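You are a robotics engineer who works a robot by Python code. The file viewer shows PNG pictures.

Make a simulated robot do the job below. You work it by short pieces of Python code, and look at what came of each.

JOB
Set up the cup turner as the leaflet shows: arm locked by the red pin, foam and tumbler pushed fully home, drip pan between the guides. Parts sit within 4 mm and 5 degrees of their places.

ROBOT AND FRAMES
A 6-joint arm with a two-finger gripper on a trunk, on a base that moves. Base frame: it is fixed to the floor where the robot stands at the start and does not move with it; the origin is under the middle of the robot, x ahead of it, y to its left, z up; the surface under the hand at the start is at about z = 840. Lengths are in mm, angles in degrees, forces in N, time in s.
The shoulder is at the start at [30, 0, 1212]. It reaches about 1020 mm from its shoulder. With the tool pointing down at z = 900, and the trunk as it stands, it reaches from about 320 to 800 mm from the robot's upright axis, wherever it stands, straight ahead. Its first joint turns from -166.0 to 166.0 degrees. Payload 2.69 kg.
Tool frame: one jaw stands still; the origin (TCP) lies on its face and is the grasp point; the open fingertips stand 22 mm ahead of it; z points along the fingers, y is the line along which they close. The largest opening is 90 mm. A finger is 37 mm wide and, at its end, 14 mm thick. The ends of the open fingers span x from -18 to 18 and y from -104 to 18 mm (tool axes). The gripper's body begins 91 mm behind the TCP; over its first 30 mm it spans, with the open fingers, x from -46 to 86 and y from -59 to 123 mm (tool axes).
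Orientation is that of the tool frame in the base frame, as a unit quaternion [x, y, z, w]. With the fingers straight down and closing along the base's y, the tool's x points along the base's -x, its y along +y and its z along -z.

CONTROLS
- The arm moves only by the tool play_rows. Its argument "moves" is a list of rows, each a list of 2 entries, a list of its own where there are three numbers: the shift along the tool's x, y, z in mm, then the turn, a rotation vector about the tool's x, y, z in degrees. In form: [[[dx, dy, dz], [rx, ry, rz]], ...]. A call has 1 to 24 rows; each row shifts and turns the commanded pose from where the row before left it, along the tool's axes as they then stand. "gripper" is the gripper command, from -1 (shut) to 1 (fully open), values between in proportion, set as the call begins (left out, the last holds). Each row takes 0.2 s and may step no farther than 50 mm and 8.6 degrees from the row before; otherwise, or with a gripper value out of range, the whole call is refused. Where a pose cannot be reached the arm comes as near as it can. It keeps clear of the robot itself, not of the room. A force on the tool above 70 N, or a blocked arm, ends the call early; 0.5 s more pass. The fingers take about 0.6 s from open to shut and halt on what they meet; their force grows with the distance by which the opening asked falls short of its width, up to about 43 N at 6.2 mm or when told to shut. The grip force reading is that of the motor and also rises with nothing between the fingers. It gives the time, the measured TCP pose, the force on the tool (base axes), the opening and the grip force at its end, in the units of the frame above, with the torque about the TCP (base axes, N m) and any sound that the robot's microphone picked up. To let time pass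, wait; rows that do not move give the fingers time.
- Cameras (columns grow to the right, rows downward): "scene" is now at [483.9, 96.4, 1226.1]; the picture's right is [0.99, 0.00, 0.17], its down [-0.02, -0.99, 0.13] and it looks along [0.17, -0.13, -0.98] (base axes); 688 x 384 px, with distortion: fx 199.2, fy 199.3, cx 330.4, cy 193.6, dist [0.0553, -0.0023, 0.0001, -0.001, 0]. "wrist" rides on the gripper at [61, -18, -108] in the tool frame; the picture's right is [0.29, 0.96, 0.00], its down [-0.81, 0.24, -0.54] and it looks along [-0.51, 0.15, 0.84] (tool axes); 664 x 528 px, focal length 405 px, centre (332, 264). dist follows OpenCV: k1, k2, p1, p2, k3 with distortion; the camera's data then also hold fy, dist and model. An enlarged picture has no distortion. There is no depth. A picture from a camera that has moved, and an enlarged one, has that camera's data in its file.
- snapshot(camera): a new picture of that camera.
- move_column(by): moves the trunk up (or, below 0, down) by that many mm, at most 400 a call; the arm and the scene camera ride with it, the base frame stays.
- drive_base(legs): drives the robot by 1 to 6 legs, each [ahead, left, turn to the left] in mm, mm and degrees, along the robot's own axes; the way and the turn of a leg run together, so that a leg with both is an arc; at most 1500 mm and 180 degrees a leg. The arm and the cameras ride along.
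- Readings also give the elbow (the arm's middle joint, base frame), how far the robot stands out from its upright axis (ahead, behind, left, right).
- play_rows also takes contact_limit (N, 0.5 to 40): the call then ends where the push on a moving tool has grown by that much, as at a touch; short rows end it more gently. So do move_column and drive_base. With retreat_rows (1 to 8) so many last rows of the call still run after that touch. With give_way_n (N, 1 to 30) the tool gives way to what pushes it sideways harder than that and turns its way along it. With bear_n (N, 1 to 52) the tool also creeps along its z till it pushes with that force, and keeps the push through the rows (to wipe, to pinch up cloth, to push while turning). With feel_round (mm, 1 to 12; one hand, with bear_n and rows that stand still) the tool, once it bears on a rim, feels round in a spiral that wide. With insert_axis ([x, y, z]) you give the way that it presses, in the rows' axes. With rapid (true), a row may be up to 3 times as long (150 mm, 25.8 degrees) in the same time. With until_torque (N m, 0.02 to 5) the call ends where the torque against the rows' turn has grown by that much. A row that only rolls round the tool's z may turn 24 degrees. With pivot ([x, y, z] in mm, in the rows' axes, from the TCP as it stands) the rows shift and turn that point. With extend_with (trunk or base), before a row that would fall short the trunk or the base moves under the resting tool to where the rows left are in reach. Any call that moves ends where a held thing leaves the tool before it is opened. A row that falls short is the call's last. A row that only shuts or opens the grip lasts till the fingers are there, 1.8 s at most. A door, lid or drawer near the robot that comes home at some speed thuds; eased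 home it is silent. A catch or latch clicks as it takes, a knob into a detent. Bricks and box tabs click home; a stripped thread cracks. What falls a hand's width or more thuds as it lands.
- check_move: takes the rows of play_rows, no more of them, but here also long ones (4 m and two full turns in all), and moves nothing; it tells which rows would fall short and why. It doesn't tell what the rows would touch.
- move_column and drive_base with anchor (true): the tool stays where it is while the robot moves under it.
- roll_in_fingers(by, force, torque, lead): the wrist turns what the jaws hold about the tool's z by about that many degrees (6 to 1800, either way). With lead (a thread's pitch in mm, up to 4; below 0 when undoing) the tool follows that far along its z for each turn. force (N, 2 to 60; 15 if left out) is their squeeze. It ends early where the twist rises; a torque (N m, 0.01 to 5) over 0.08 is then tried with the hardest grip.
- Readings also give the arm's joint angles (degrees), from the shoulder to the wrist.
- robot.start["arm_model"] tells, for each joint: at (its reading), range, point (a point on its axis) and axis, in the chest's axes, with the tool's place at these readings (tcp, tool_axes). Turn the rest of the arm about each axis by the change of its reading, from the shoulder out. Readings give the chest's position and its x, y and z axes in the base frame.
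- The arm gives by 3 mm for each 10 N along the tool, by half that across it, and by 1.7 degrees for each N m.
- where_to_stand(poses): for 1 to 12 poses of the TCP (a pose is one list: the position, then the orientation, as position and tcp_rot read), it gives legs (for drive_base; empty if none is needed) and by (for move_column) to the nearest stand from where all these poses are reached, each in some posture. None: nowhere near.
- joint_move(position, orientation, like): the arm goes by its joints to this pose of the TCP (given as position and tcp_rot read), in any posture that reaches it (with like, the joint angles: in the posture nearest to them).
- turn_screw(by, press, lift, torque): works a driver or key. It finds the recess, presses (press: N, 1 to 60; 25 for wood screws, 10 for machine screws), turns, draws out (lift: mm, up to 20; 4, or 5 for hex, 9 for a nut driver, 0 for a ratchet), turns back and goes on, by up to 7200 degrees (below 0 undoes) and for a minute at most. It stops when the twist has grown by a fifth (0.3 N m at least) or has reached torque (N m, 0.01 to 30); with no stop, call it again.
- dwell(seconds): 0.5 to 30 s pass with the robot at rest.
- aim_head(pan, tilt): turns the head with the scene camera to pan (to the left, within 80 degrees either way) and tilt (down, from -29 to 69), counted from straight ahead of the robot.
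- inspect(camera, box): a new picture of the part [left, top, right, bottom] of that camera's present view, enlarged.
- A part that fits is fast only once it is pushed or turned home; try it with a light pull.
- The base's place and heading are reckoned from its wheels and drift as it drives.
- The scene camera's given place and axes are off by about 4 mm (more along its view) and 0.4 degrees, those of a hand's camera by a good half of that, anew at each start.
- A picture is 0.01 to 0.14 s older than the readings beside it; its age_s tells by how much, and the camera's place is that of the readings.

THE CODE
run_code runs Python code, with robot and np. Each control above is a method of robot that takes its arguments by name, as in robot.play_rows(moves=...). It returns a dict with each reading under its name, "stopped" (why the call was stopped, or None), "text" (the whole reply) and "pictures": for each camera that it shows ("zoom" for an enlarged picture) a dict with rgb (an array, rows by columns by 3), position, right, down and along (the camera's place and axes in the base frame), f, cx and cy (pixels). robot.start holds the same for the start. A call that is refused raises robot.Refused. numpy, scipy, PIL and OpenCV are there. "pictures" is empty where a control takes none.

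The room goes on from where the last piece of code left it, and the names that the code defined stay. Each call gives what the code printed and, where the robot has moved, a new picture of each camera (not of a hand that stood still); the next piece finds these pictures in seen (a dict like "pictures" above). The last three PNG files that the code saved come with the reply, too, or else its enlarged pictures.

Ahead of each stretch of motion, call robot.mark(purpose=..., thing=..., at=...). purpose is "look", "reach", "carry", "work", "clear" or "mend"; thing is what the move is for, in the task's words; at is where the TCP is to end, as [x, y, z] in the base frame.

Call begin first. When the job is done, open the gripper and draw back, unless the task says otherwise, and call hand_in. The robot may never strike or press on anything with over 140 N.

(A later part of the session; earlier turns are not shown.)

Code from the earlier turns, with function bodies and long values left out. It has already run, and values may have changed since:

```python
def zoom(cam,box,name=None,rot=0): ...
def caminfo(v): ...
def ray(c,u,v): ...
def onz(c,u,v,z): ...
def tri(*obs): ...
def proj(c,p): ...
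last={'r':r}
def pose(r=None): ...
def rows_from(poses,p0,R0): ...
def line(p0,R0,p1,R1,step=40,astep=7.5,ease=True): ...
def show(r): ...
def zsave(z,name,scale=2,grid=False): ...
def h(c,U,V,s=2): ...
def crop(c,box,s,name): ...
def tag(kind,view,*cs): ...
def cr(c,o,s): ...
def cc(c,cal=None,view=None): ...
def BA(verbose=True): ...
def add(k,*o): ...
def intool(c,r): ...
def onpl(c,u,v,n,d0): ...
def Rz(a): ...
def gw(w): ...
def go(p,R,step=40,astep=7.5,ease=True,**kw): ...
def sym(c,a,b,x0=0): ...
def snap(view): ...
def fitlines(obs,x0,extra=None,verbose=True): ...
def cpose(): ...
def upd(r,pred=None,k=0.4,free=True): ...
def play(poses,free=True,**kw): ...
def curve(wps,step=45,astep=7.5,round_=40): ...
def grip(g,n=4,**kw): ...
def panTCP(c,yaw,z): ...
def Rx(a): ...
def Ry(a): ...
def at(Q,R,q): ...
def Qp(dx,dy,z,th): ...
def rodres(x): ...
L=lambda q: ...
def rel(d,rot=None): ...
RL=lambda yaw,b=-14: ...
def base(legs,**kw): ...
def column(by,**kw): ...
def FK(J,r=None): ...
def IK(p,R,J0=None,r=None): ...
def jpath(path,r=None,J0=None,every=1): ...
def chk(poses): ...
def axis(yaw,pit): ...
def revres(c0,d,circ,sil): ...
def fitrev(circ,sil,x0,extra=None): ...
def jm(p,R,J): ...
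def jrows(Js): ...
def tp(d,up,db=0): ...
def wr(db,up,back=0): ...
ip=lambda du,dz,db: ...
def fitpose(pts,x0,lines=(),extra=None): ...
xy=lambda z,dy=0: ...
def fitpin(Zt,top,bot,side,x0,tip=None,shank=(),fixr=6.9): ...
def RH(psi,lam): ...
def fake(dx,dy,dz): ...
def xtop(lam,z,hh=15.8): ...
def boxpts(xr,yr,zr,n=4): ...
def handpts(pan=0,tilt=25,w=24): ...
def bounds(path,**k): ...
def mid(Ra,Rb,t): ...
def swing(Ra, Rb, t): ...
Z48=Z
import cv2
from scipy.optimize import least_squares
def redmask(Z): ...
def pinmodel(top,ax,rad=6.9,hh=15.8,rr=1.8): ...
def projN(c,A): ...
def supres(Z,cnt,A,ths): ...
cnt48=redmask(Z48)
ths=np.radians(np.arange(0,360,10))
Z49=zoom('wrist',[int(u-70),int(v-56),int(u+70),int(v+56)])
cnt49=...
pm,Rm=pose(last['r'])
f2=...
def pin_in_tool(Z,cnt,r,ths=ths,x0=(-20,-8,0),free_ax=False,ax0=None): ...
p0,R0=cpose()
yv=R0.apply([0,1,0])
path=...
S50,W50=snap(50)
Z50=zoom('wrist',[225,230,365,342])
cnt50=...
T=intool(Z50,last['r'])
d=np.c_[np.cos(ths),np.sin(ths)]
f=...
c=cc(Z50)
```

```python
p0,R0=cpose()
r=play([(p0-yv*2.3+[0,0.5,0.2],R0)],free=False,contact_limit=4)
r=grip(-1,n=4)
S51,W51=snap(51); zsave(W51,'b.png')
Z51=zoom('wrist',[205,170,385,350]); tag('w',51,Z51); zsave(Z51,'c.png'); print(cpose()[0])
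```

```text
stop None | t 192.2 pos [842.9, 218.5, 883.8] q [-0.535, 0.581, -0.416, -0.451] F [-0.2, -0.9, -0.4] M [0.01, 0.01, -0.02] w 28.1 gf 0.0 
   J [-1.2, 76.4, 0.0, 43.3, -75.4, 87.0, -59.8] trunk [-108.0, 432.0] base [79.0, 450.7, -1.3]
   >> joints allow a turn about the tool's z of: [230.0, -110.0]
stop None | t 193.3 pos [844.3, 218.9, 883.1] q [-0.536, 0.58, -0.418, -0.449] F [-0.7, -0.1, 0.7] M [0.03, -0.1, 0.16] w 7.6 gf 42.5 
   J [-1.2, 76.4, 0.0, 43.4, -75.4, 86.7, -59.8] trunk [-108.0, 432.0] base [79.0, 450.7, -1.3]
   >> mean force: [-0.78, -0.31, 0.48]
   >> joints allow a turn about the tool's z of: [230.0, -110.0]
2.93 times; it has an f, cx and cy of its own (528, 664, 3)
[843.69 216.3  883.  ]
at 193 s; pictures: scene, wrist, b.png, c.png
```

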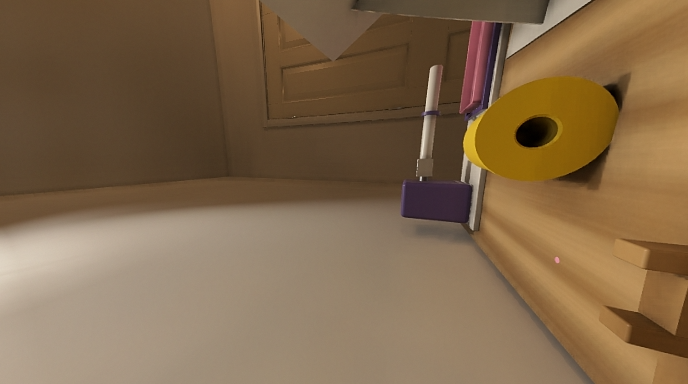

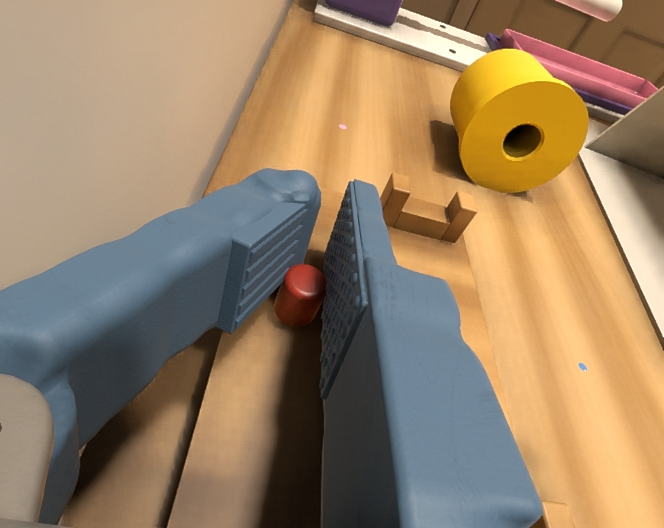

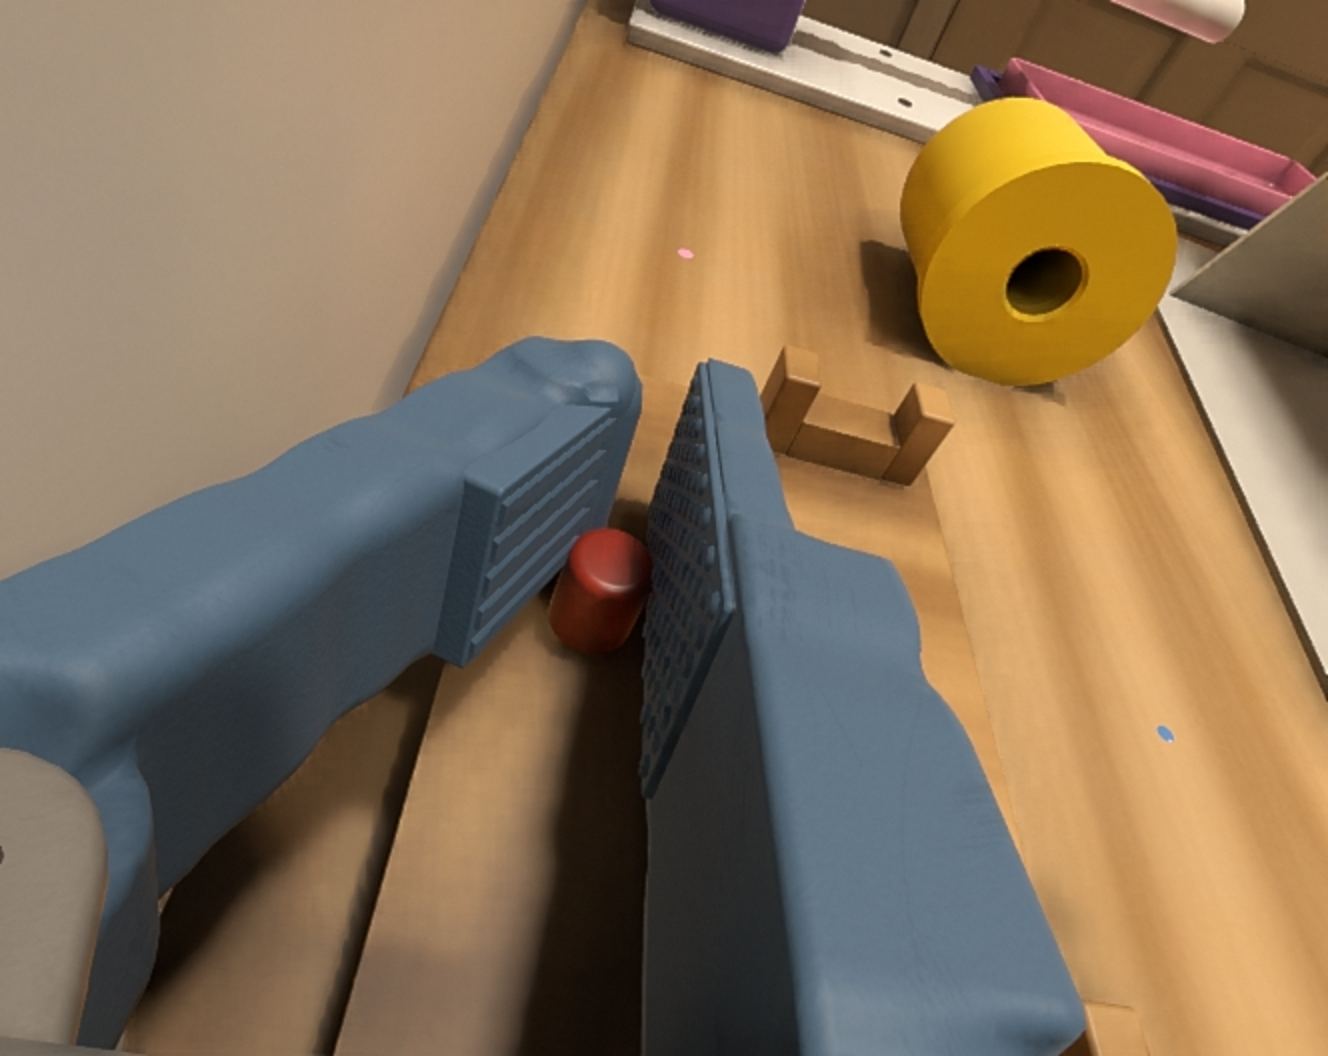

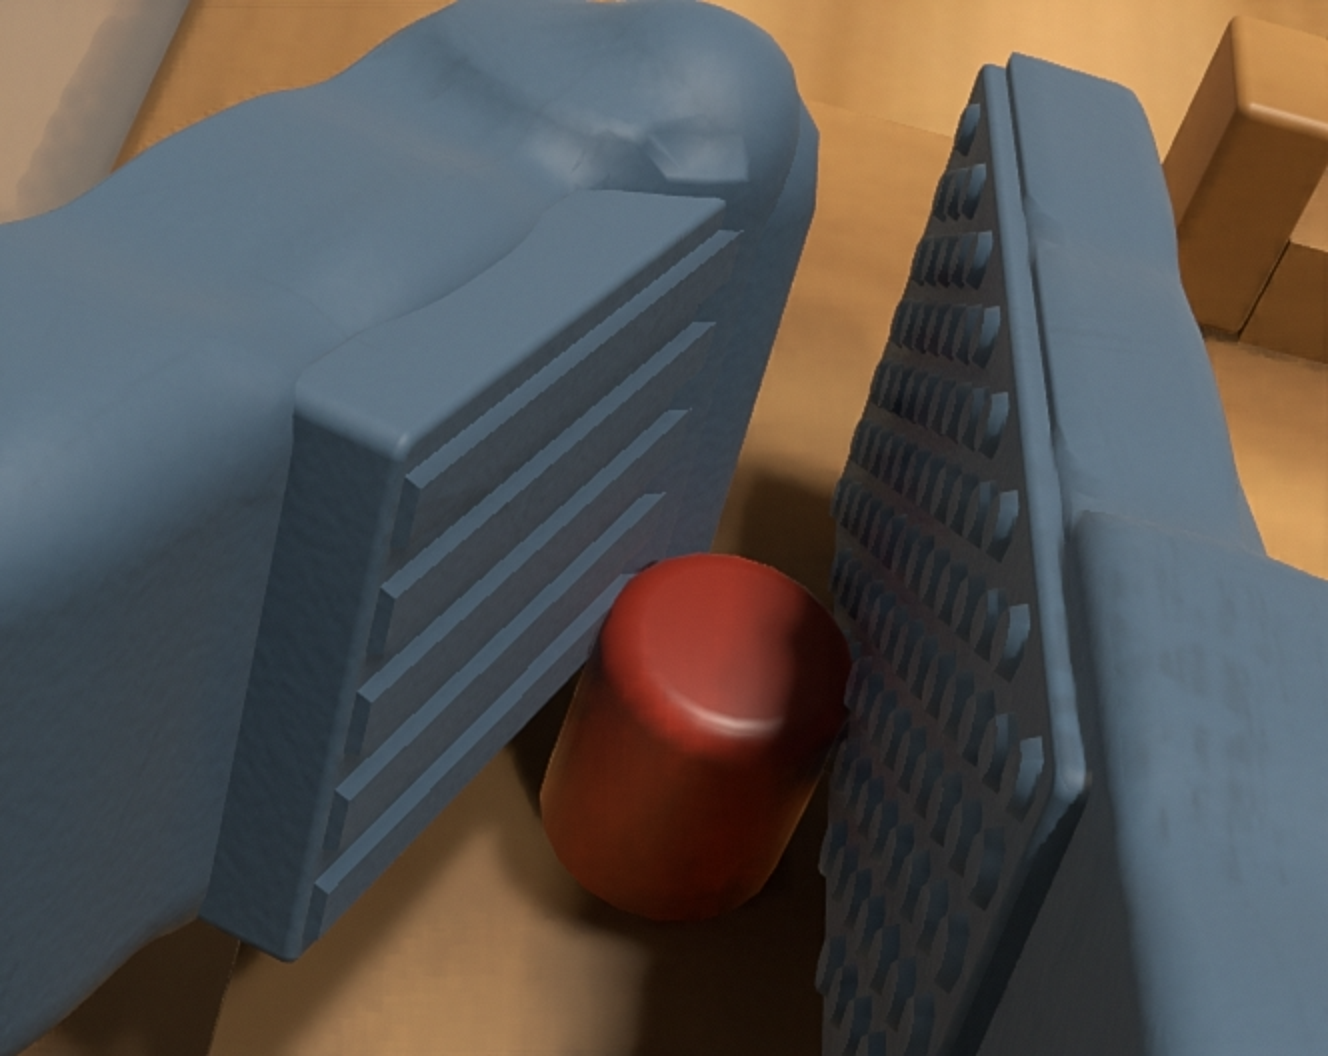

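```python
robot.mark(purpose='carry',thing='red pin',at=[745,-182,968])
p0,R0=cpose()
r=play([(p0+[0,0,4],R0),(p0+[0,0,8],R0),(p0+[0,0,12],R0)],free=False,contact_limit=8)
S52,W52=snap(52)
Z52=zoom('wrist',[205,170,385,350]); tag('w',52,Z52); zsave(Z52,'c.png'); print(cpose()[0])
```

```text
stop None | t 194.4 pos [844.5, 219.2, 894.5] q [-0.536, 0.577, -0.419, -0.452] F [-5.6, 1.0, -2.5] M [-0.36, -0.1, 0.71] w 7.6 gf 42.2 
   J [-1.2, 75.2, 0.0, 44.1, -75.8, 86.9, -60.3] trunk [-108.0, 432.0] base [78.9, 450.8, -1.3]
   >> joints allow a turn about the tool's z of: [230.0, -110.0]
2.93 times; it has an f, cx and cy of its own (528, 664, 3)
[843.69 216.3  895.  ]
at 194 s; pictures: scene, wrist, c.png
```

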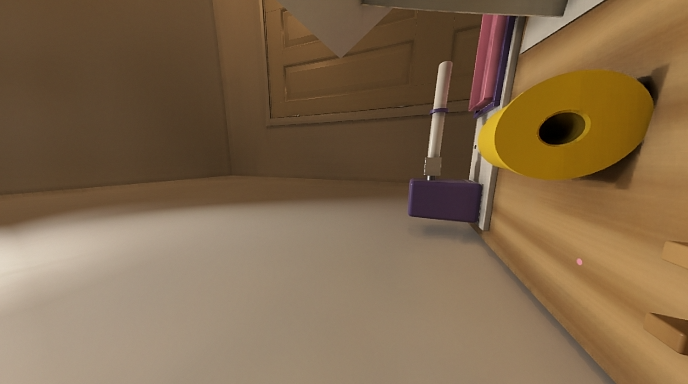

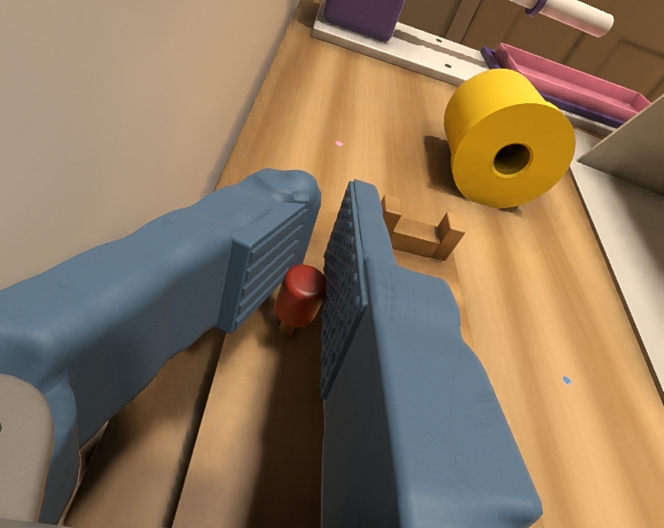

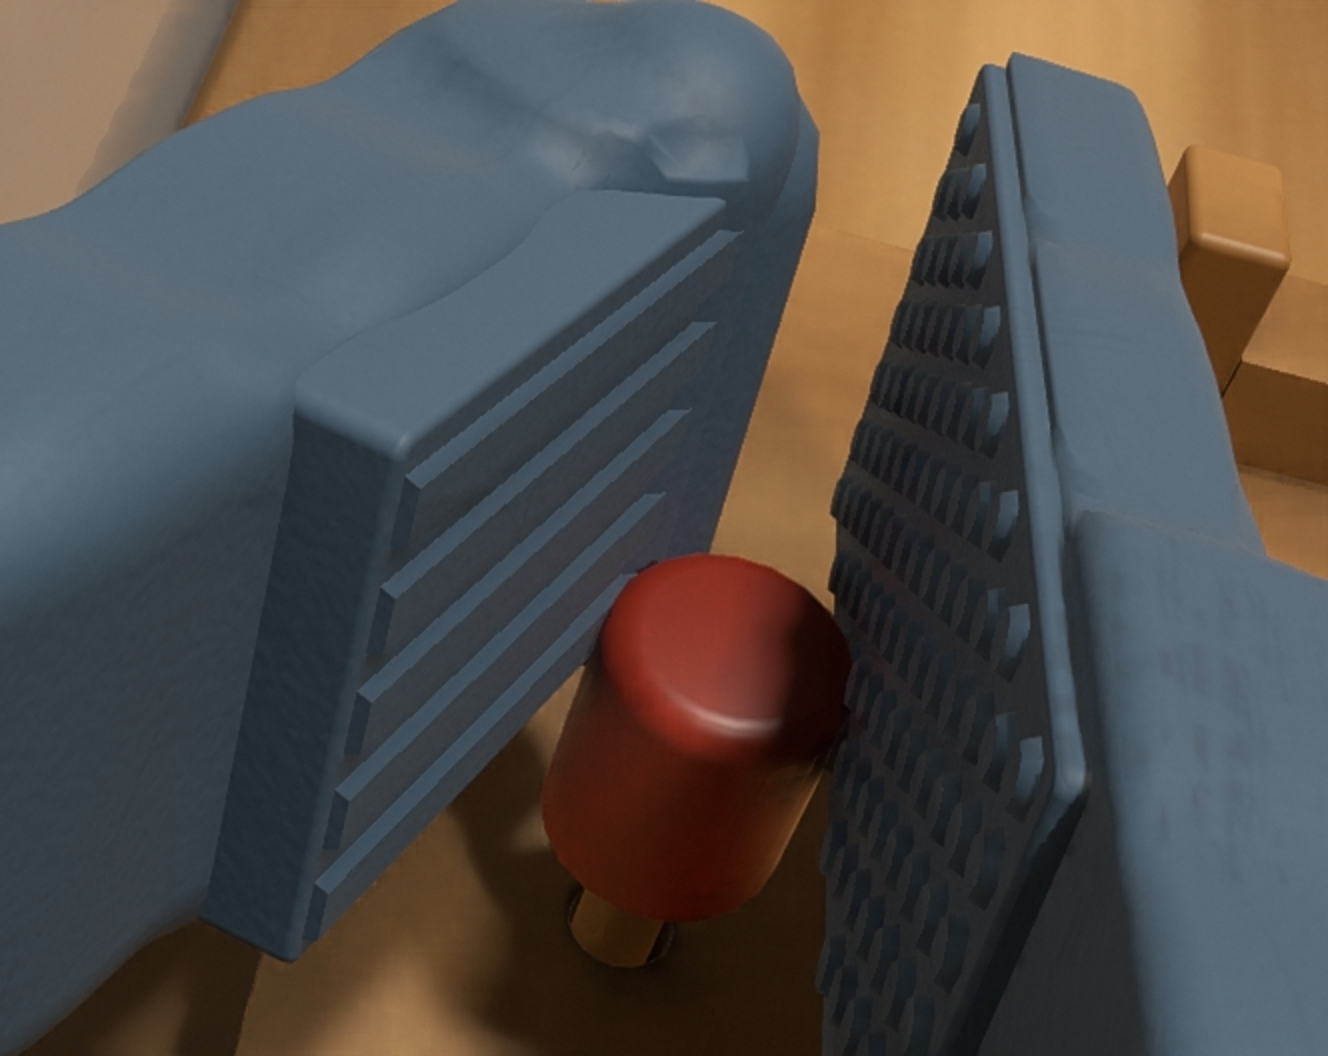

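```python
p0,R0=cpose()
qpin=np.array([-8,-7,-3.3]); Q=p0+R0.apply(qpin)
path=[at(Q+[0,0,dz],Rz(a)*R0,qpin) for dz,a in ((2,1.5),(6,2.5),(11,3.5),(17,4.5),(24,5.5))]
r=play(path,free=False)
S53,W53=snap(53); zsave(W53,'b.png')
Z53=zoom('wrist',[205,230,385,410]); tag('w',53,Z53); zsave(Z53,'c.png'); print(cpose()[0])
```

```text
stop None | t 195.8 pos [844.5, 217.6, 919.7] q [0.562, -0.556, 0.434, 0.432] F [-1.0, 0.3, 0.1] M [0.01, 0.01, 0.03] w 7.6 gf 42.7 
   J [-1.1, 68.7, 0.0, 54.0, -78.1, 81.9, -58.3] trunk [-108.0, 432.0] base [79.0, 450.7, -1.3]
   >> joints allow a turn about the tool's z of: [230.0, -110.0]
2.93 times; it has an f, cx and cy of its own (528, 664, 3)
[844.17 215.62 919.  ]
at 196 s; pictures: scene, wrist, b.png, c.png
```

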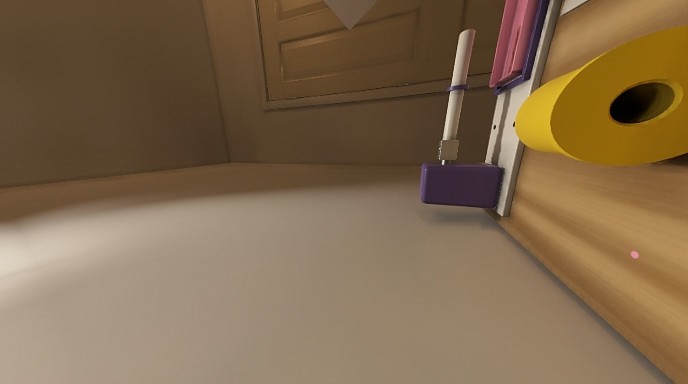

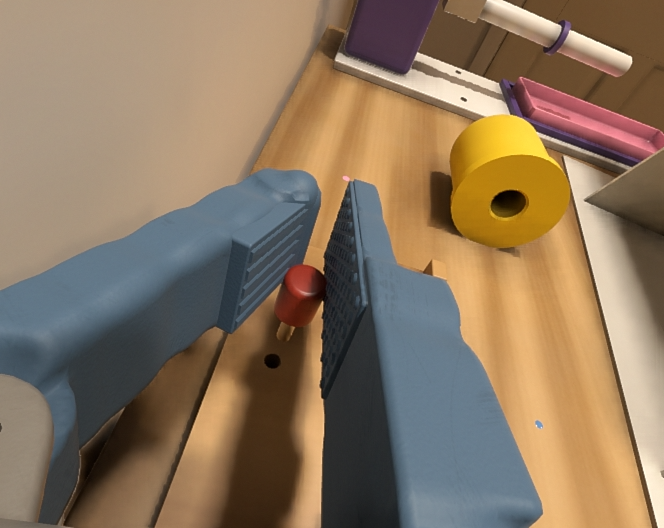

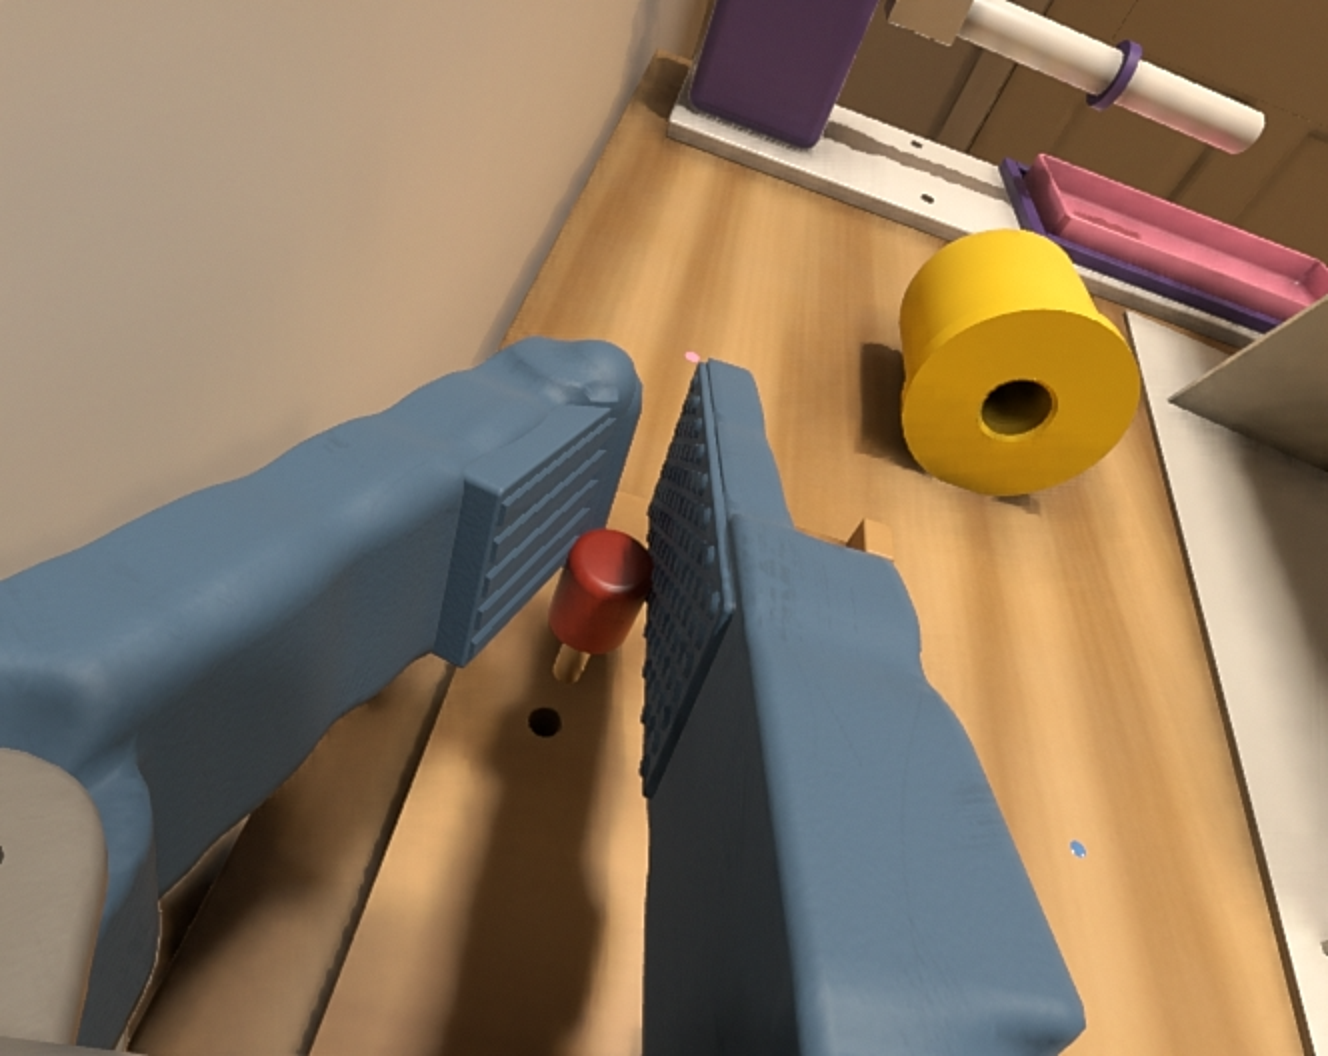

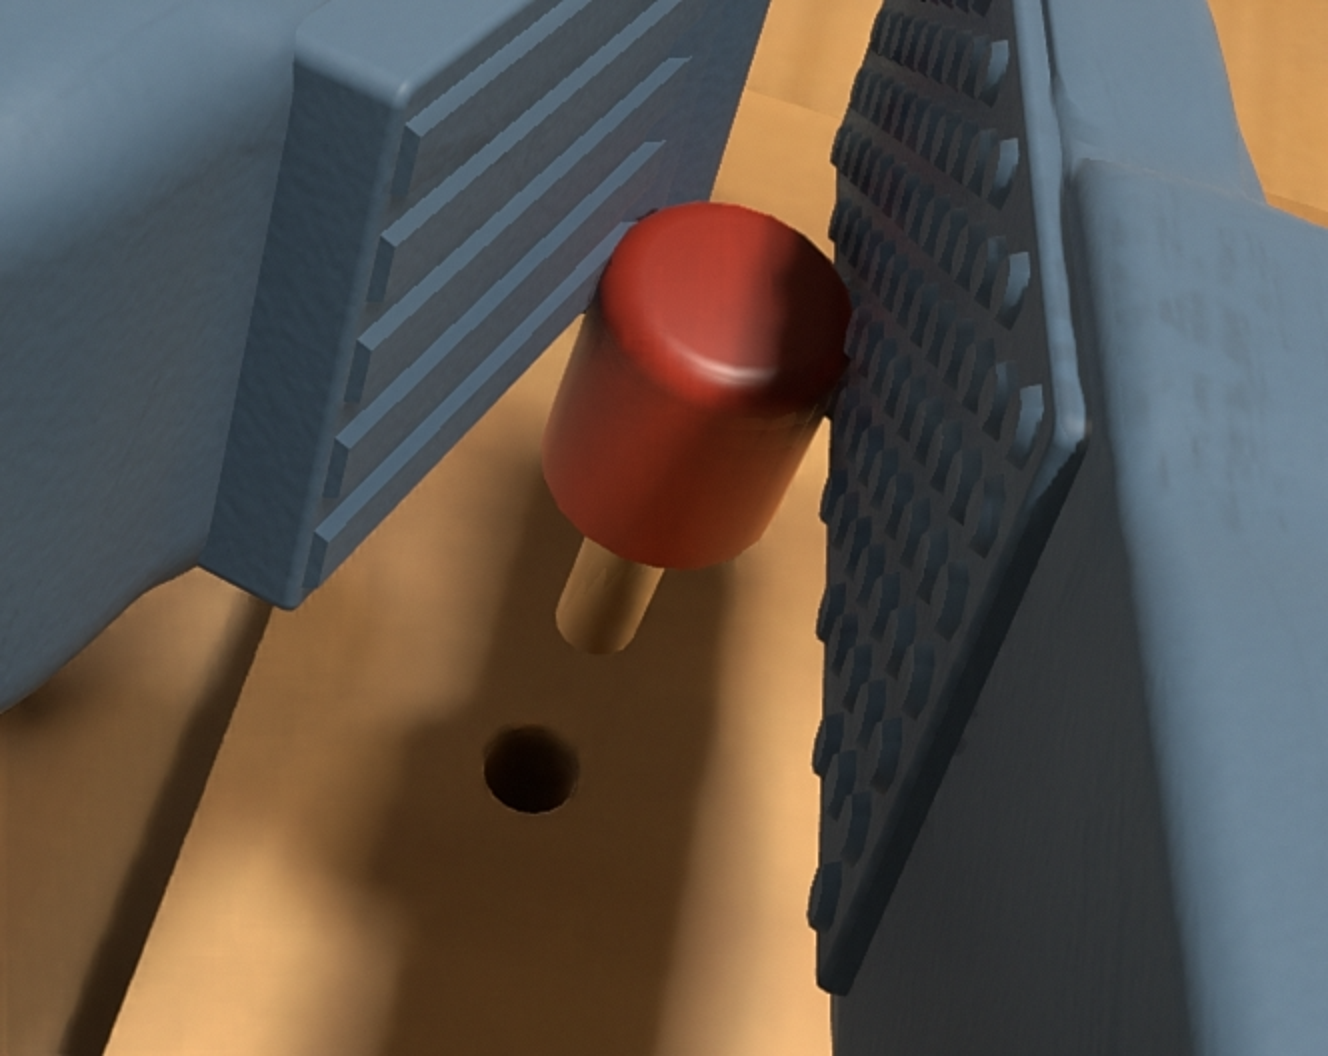

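```python
Z53b=zoom('wrist',[240,258,350,372]); tag('w',53,Z53b); zsave(Z53b,'c.png'); r53=last['r']
Z53f=zoom('wrist',[420,105,600,255]); tag('w',53,Z53f); zsave(Z53f,'b.png'); zsave(S53,'a.png')
```

```text
4.63 times; it has an f, cx and cy of its own (528, 664, 3)
3.52 times; it has an f, cx and cy of its own (528, 664, 3)
at 196 s; pictures: c.png, b.png, a.png
```

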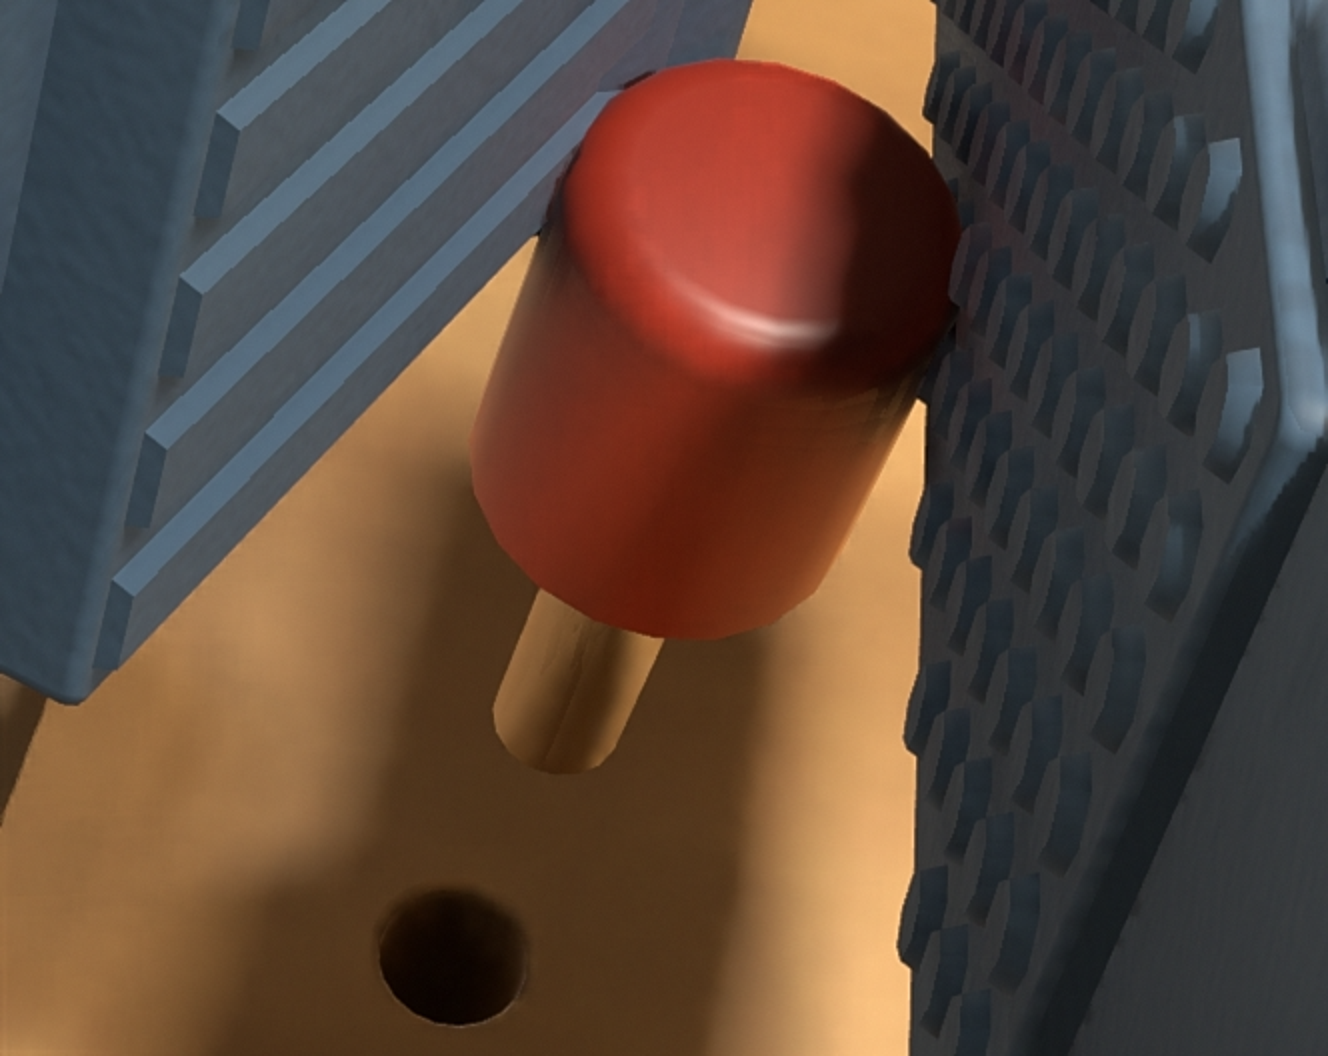

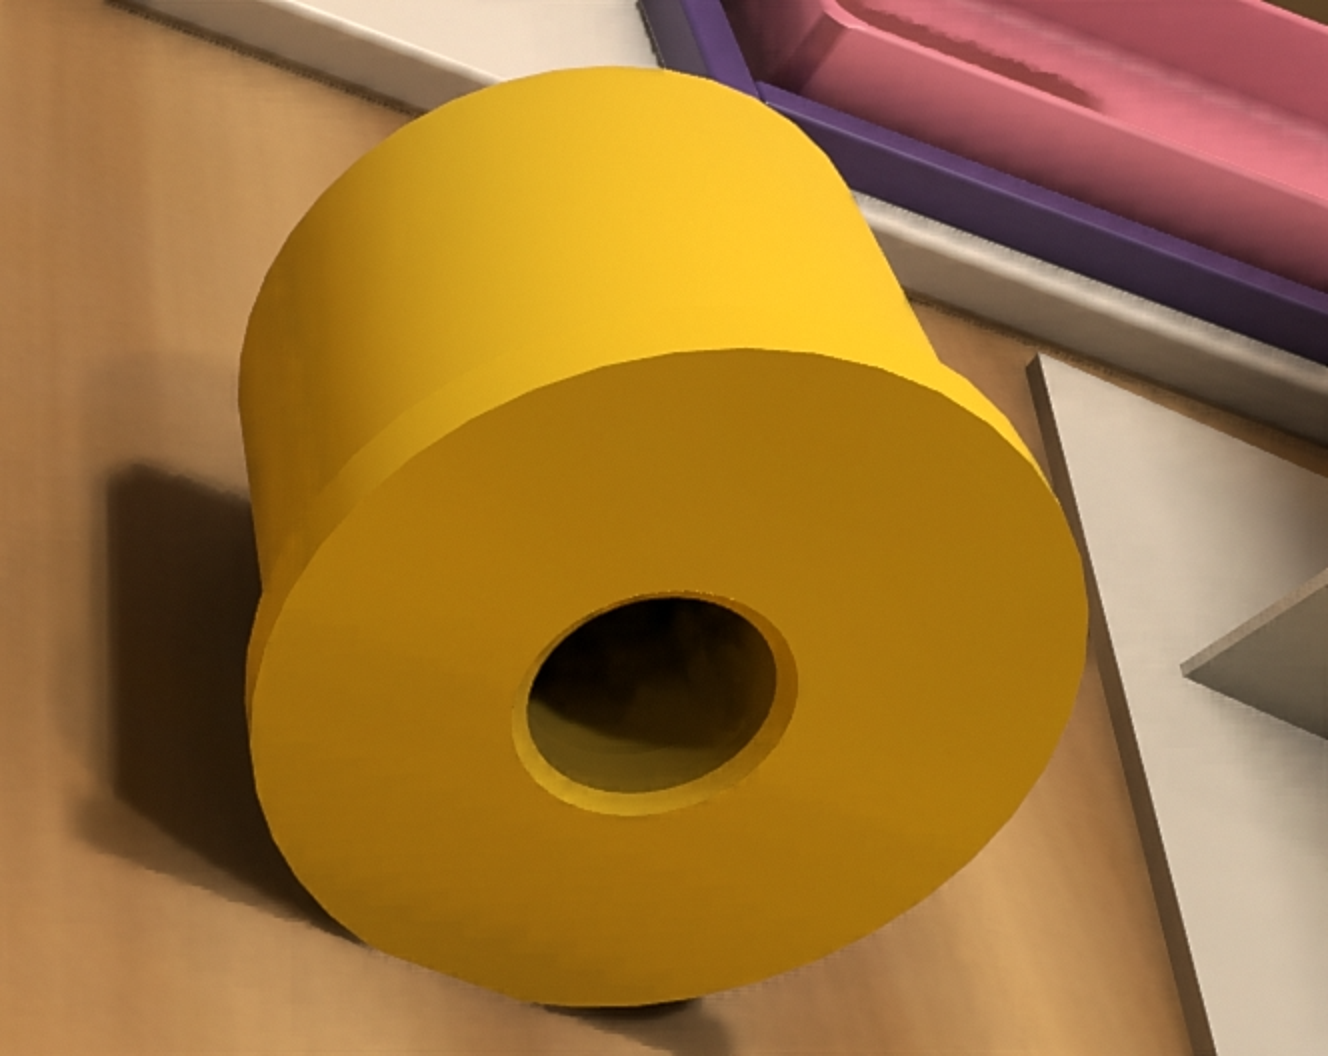

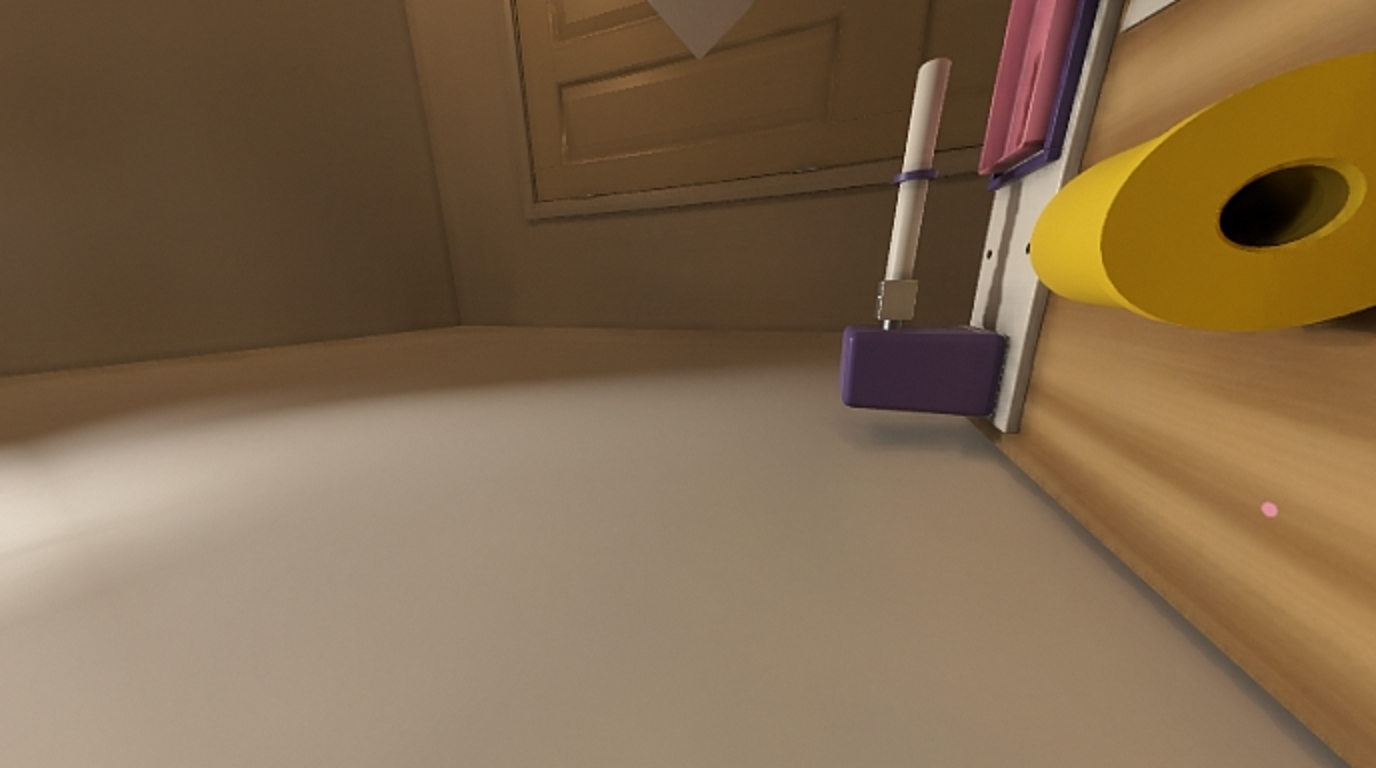

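```python
head53=np.array([(740,59),(695,63),(640,83),(600,116),(568,165),(535,255),(500,350),(472,430),(472,485),(495,540),(535,585),(590,618),(650,637),(710,638),(770,624),(815,592),(860,510),(912,405),(960,228),(935,165),(890,116),(835,80),(785,63)])/2
sh53=np.array([(536,595),(515,648),(495,700),(494,722),(503,743),(522,763),(548,773),(575,774),(600,766),(615,745),(638,697),(660,648)])/2
T53=intool(Z53b,r53)
def hulld(pts2,obs):
    hl=cv2.convexHull(pts2.astype(np.float32))[:,0,:].astype(float)
    from scipy.spatial import ConvexHull
    E=ConvexHull(pts2).equations
    return (obs@E[:,:2].T+E[:,2]).max(1)
ax0=pose(r53)[1].inv().apply([0,0,1]); print(ax0)
def shankmodel(top,ax,hh,L,rs):
    return pinmodel(top-ax*hh,ax,rs,L,0.01)
def res(x,wp):
    ax=ax0+np.array([0,x[3],x[4]]); ax/=np.linalg.norm(ax)
    return np.r_[hulld(projN(T53,pinmodel(x[:3],ax,7.0,x[7],2.2)),head53),hulld(projN(T53,shankmodel(x[:3],ax,x[7],x[5],x[6])),sh53),x[3]*wp*.3,x[4]*wp,(x[7]-16.1)*3]
for wp in (1,60,600):
    f=least_squares(res,[-8,-7,-3,0,0,20,2.7,16],args=(wp,)); x=f.x; ax=ax0+np.array([0,x[3],x[4]]); ax/=np.linalg.norm(ax)
    print(wp,np.round(x,3),np.std(f.fun),'tip',np.round(x[:3]-ax*(x[7]+x[5]),2))
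    if wp==60: PT=x[:3].copy(); PA=ax.copy(); PL=x[7]+x[5]; PTIP=PT-PA*PL
# the cradle hole: ray vs pin axis
o=np.array(T53['position']); dv=onpl(T53,453/2,956/2,np.array([1,0,0.]),-50)-o; dv/=np.linalg.norm(dv)
for d in (16+34,16+36,16+38): print(d,projN(T53,(PT-PA*d)[None])*2)
hp=PT-PA*52; print('hole dia',150/2/T53['f']*((hp-o)@np.array(T53['along'])))
```

```text
[ 0.97  0.   -0.25]
1 [-7.75 -5.33 -1.57  0.03  0.03 16.12  2.54 16.37] 0.5189739636999752 tip [-39.42  -6.39   5.55]
60 [-7.61 -5.39 -1.97  0.03  0.01 16.75  2.55 16.46] 0.5500118203928571 tip [-39.83  -6.33   6.03]
600 [-7.6  -5.43 -2.07  0.02 -0.   17.05  2.56 16.53] 0.8621162450920187 tip [-40.09  -6.27   6.33]
50 [[467.8  925.79]]
52 [[458.05 948.5 ]]
54 [[448.48 970.83]]
hole dia 6.421102438748241
at 196 s; pictures: none, as the robot has not moved
```

```python
r=column(240)
r=base([[-40,-400,0]])
S54,W54=snap(54); zsave(S54,'a.png'); zsave(W54,'b.png')
```

```text
stop None | t 199.3 pos [845.5, 217.3, 1158.3] q [0.562, -0.555, 0.434, 0.433] F [-0.3, -0.2, 1.1] M [-0.03, -0.02, 0.03] w 7.6 gf 42.8 
   J [-1.1, 68.5, 0.0, 54.3, -78.1, 81.9, -58.1] trunk [-348.0, 192.0] base [79.0, 450.7, -1.3]
stop None | t 201.9 pos [800.4, -175.0, 1157.7] q [0.561, -0.553, 0.437, 0.435] F [0.1, -0.1, -0.1] M [0.01, 0.01, 0.03] w 7.6 gf 43.1 
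   J [-1.2, 68.7, 0.0, 54.1, -78.5, 82.2, -58.0] trunk [-347.0, 193.0] base [32.7, 51.8, -1.1]
at 202 s; pictures: scene, wrist, a.png, b.png
```

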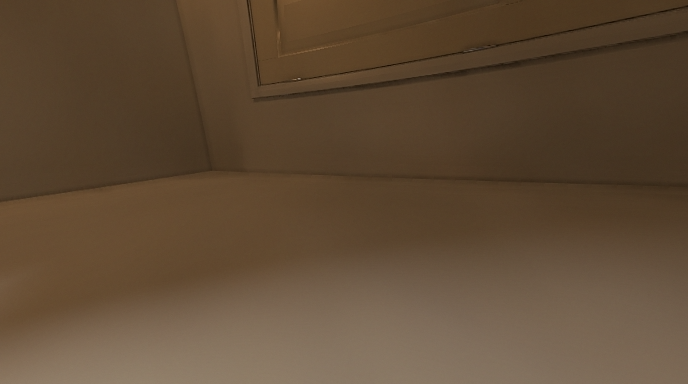

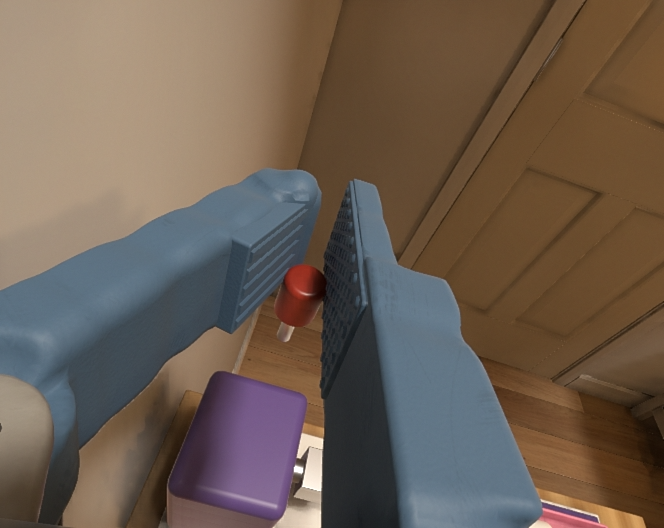

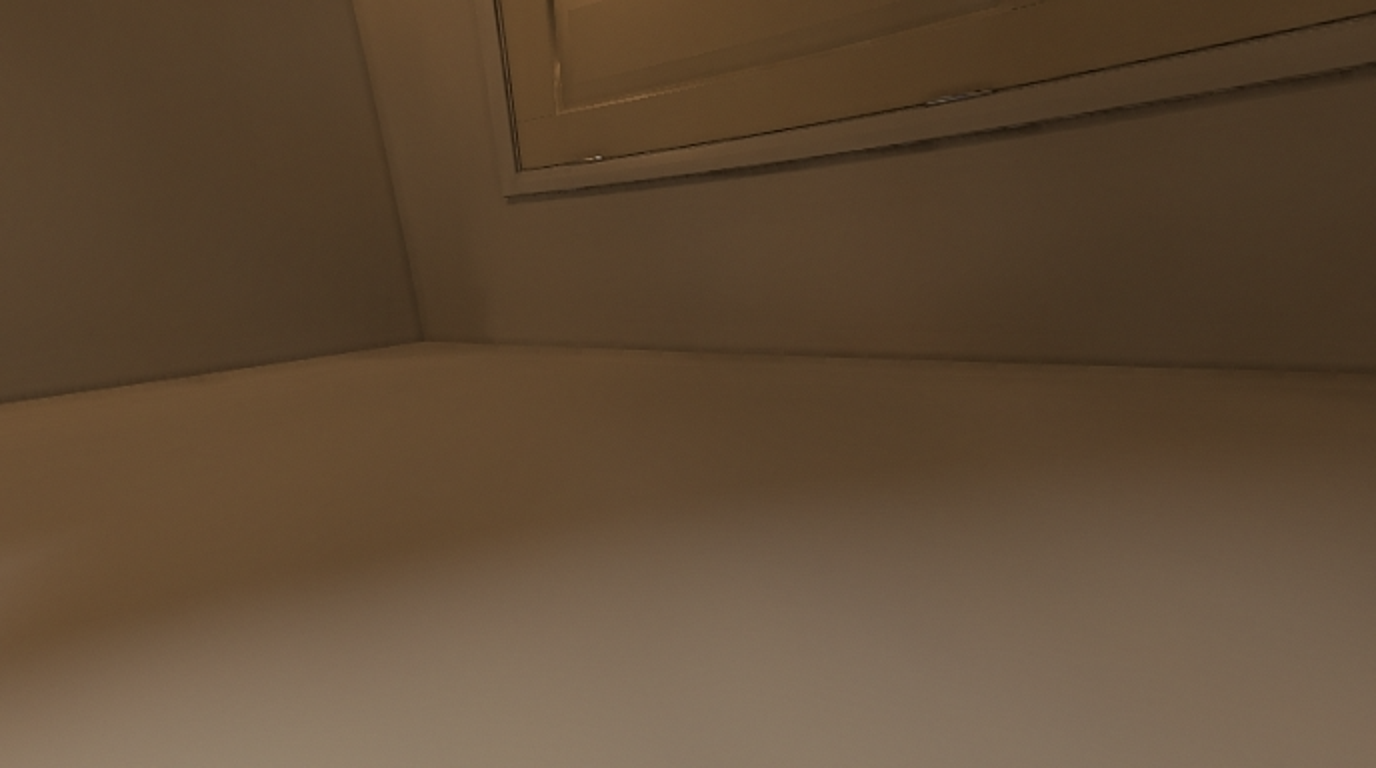

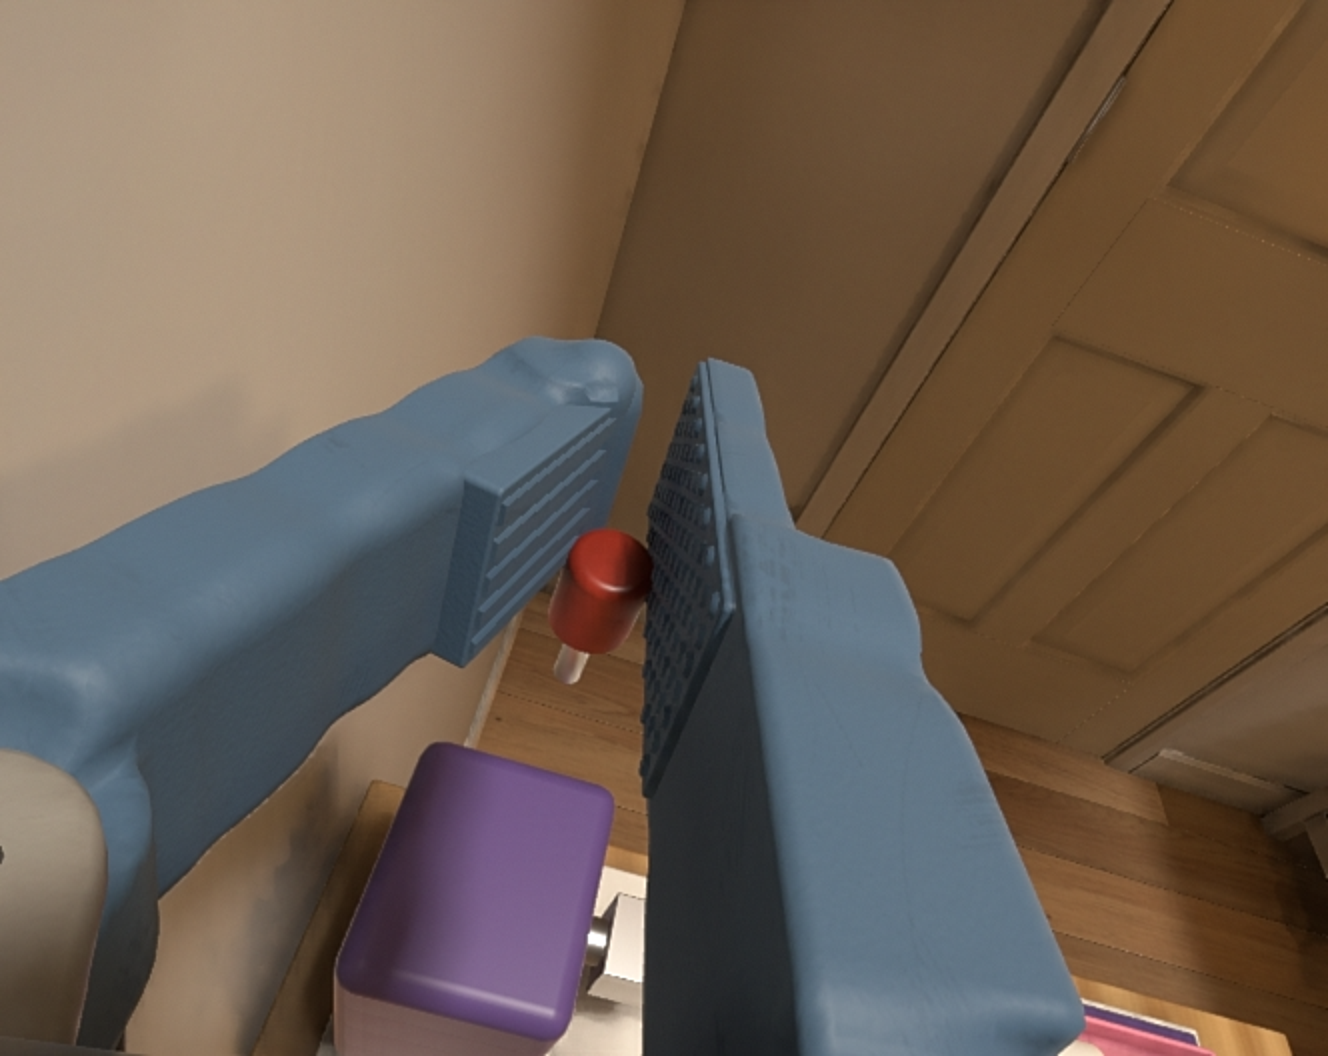

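```python
c=cc(W54)
for nm,(U,V,z) in {'w1':(965,715,0),'w2':(1110,765,0),'w3':(1270,825,0),'sockTB_R':(620,895,938.6),'sockTB_L':(606,970,938.6),'tabBR':(372,781,838.4)}.items():
    print(nm,np.round(onz(c,U/2,V/2,z),1))
p0,R0=cpose()
R3=Rz(47)*R0; p3=np.array([735,-182,1160.])
path=curve([(p3,R3)])
for i,A in bounds(path,pan=35,tilt=10,w=8): print(i,np.round(A.min(0)),np.round(A.max(0)))
jpath(path,every=2); print(chk(path))
J=IK(p3,R3,[10,50,0,100,-140,70,-20])[0]
for dy in (-100,-200,-300,-400):
    J,e=IK(p3,R3,J,fake(-10,dy,0)); print(dy,np.round(J),round(e,2))
for psi,z in ((-25,1160),(-10,1140),(-3.7,1050),(-3.7,975),(0,975)):
    J,e=IK(np.array([742,-186,z]),RH(psi,76),J,fake(-10,-400,0)); print(psi,np.round(J),round(e,2))
```

```text
w1 [ -117.6 -1022.2     0. ]
w2 [-445.  -984.9    0. ]
w3 [-811.  -930.7    0. ]
sockTB_R [ 755.4 -199.5  938.6]
sockTB_L [ 757.3 -173.6  938.6]
tabBR [ 865.9 -267.6  838.4]
0 [ 647. -203. 1130.] [ 854.   70. 1296.]
1 [ 617. -205. 1130.] [ 842.   73. 1297.]
2 [ 590. -207. 1131.] [ 829.   71. 1297.]
3 [ 565. -209. 1131.] [ 815.   67. 1297.]
4 [ 542. -214. 1131.] [ 801.   59. 1298.]
5 [ 523. -231. 1132.] [ 787.   48. 1298.]
6 [ 507. -247. 1132.] [ 775.   33. 1298.]
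7 [ 500. -254. 1132.] [ 770.   25. 1299.]
0 [ 796. -176. 1158.] [ -1.  66.   0.  60. -81.  79. -55.] 0.0
2 [ 777. -178. 1159.] [ -0.  57.   0.  82. -94.  68. -43.] 0.0
4 [ 758. -180. 1159.] [   3.   50.    0.   97. -112.   60.  -31.] 0.0
6 [ 740. -182. 1160.] [   7.   45.    0.  109. -134.   57.  -19.] 0.0
7 [ 735. -182. 1160.] [   8.   44.    0.  111. -140.   56.  -16.] 0.0
every row is in reach
True
-100 [  -3.   44.    0.  111. -127.   59.  -20.] 0.0
-200 [ -14.   45.    0.  108. -115.   63.  -25.] 0.0
-300 [ -25.   48.    0.  102. -104.   66.  -31.] 0.0
-400 [-33.  52.   0.  91. -94.  70. -38.] 0.0
-25 [ -30.   47.    0.  104. -116.   61.  -27.] 0.0
-10 [ -25.   46.    0.  112. -141.   58.  -14.] 0.0
-3.7 [ -22.   57.    0.  110. -153.   64.   -6.] 0.0
-3.7 [ -22.   67.    0.  104. -154.   68.   -4.] 0.0
0 [ -20.   67.    0.  105. -160.   69.   -3.] 0.0
at 202 s; pictures: scene, wrist
```

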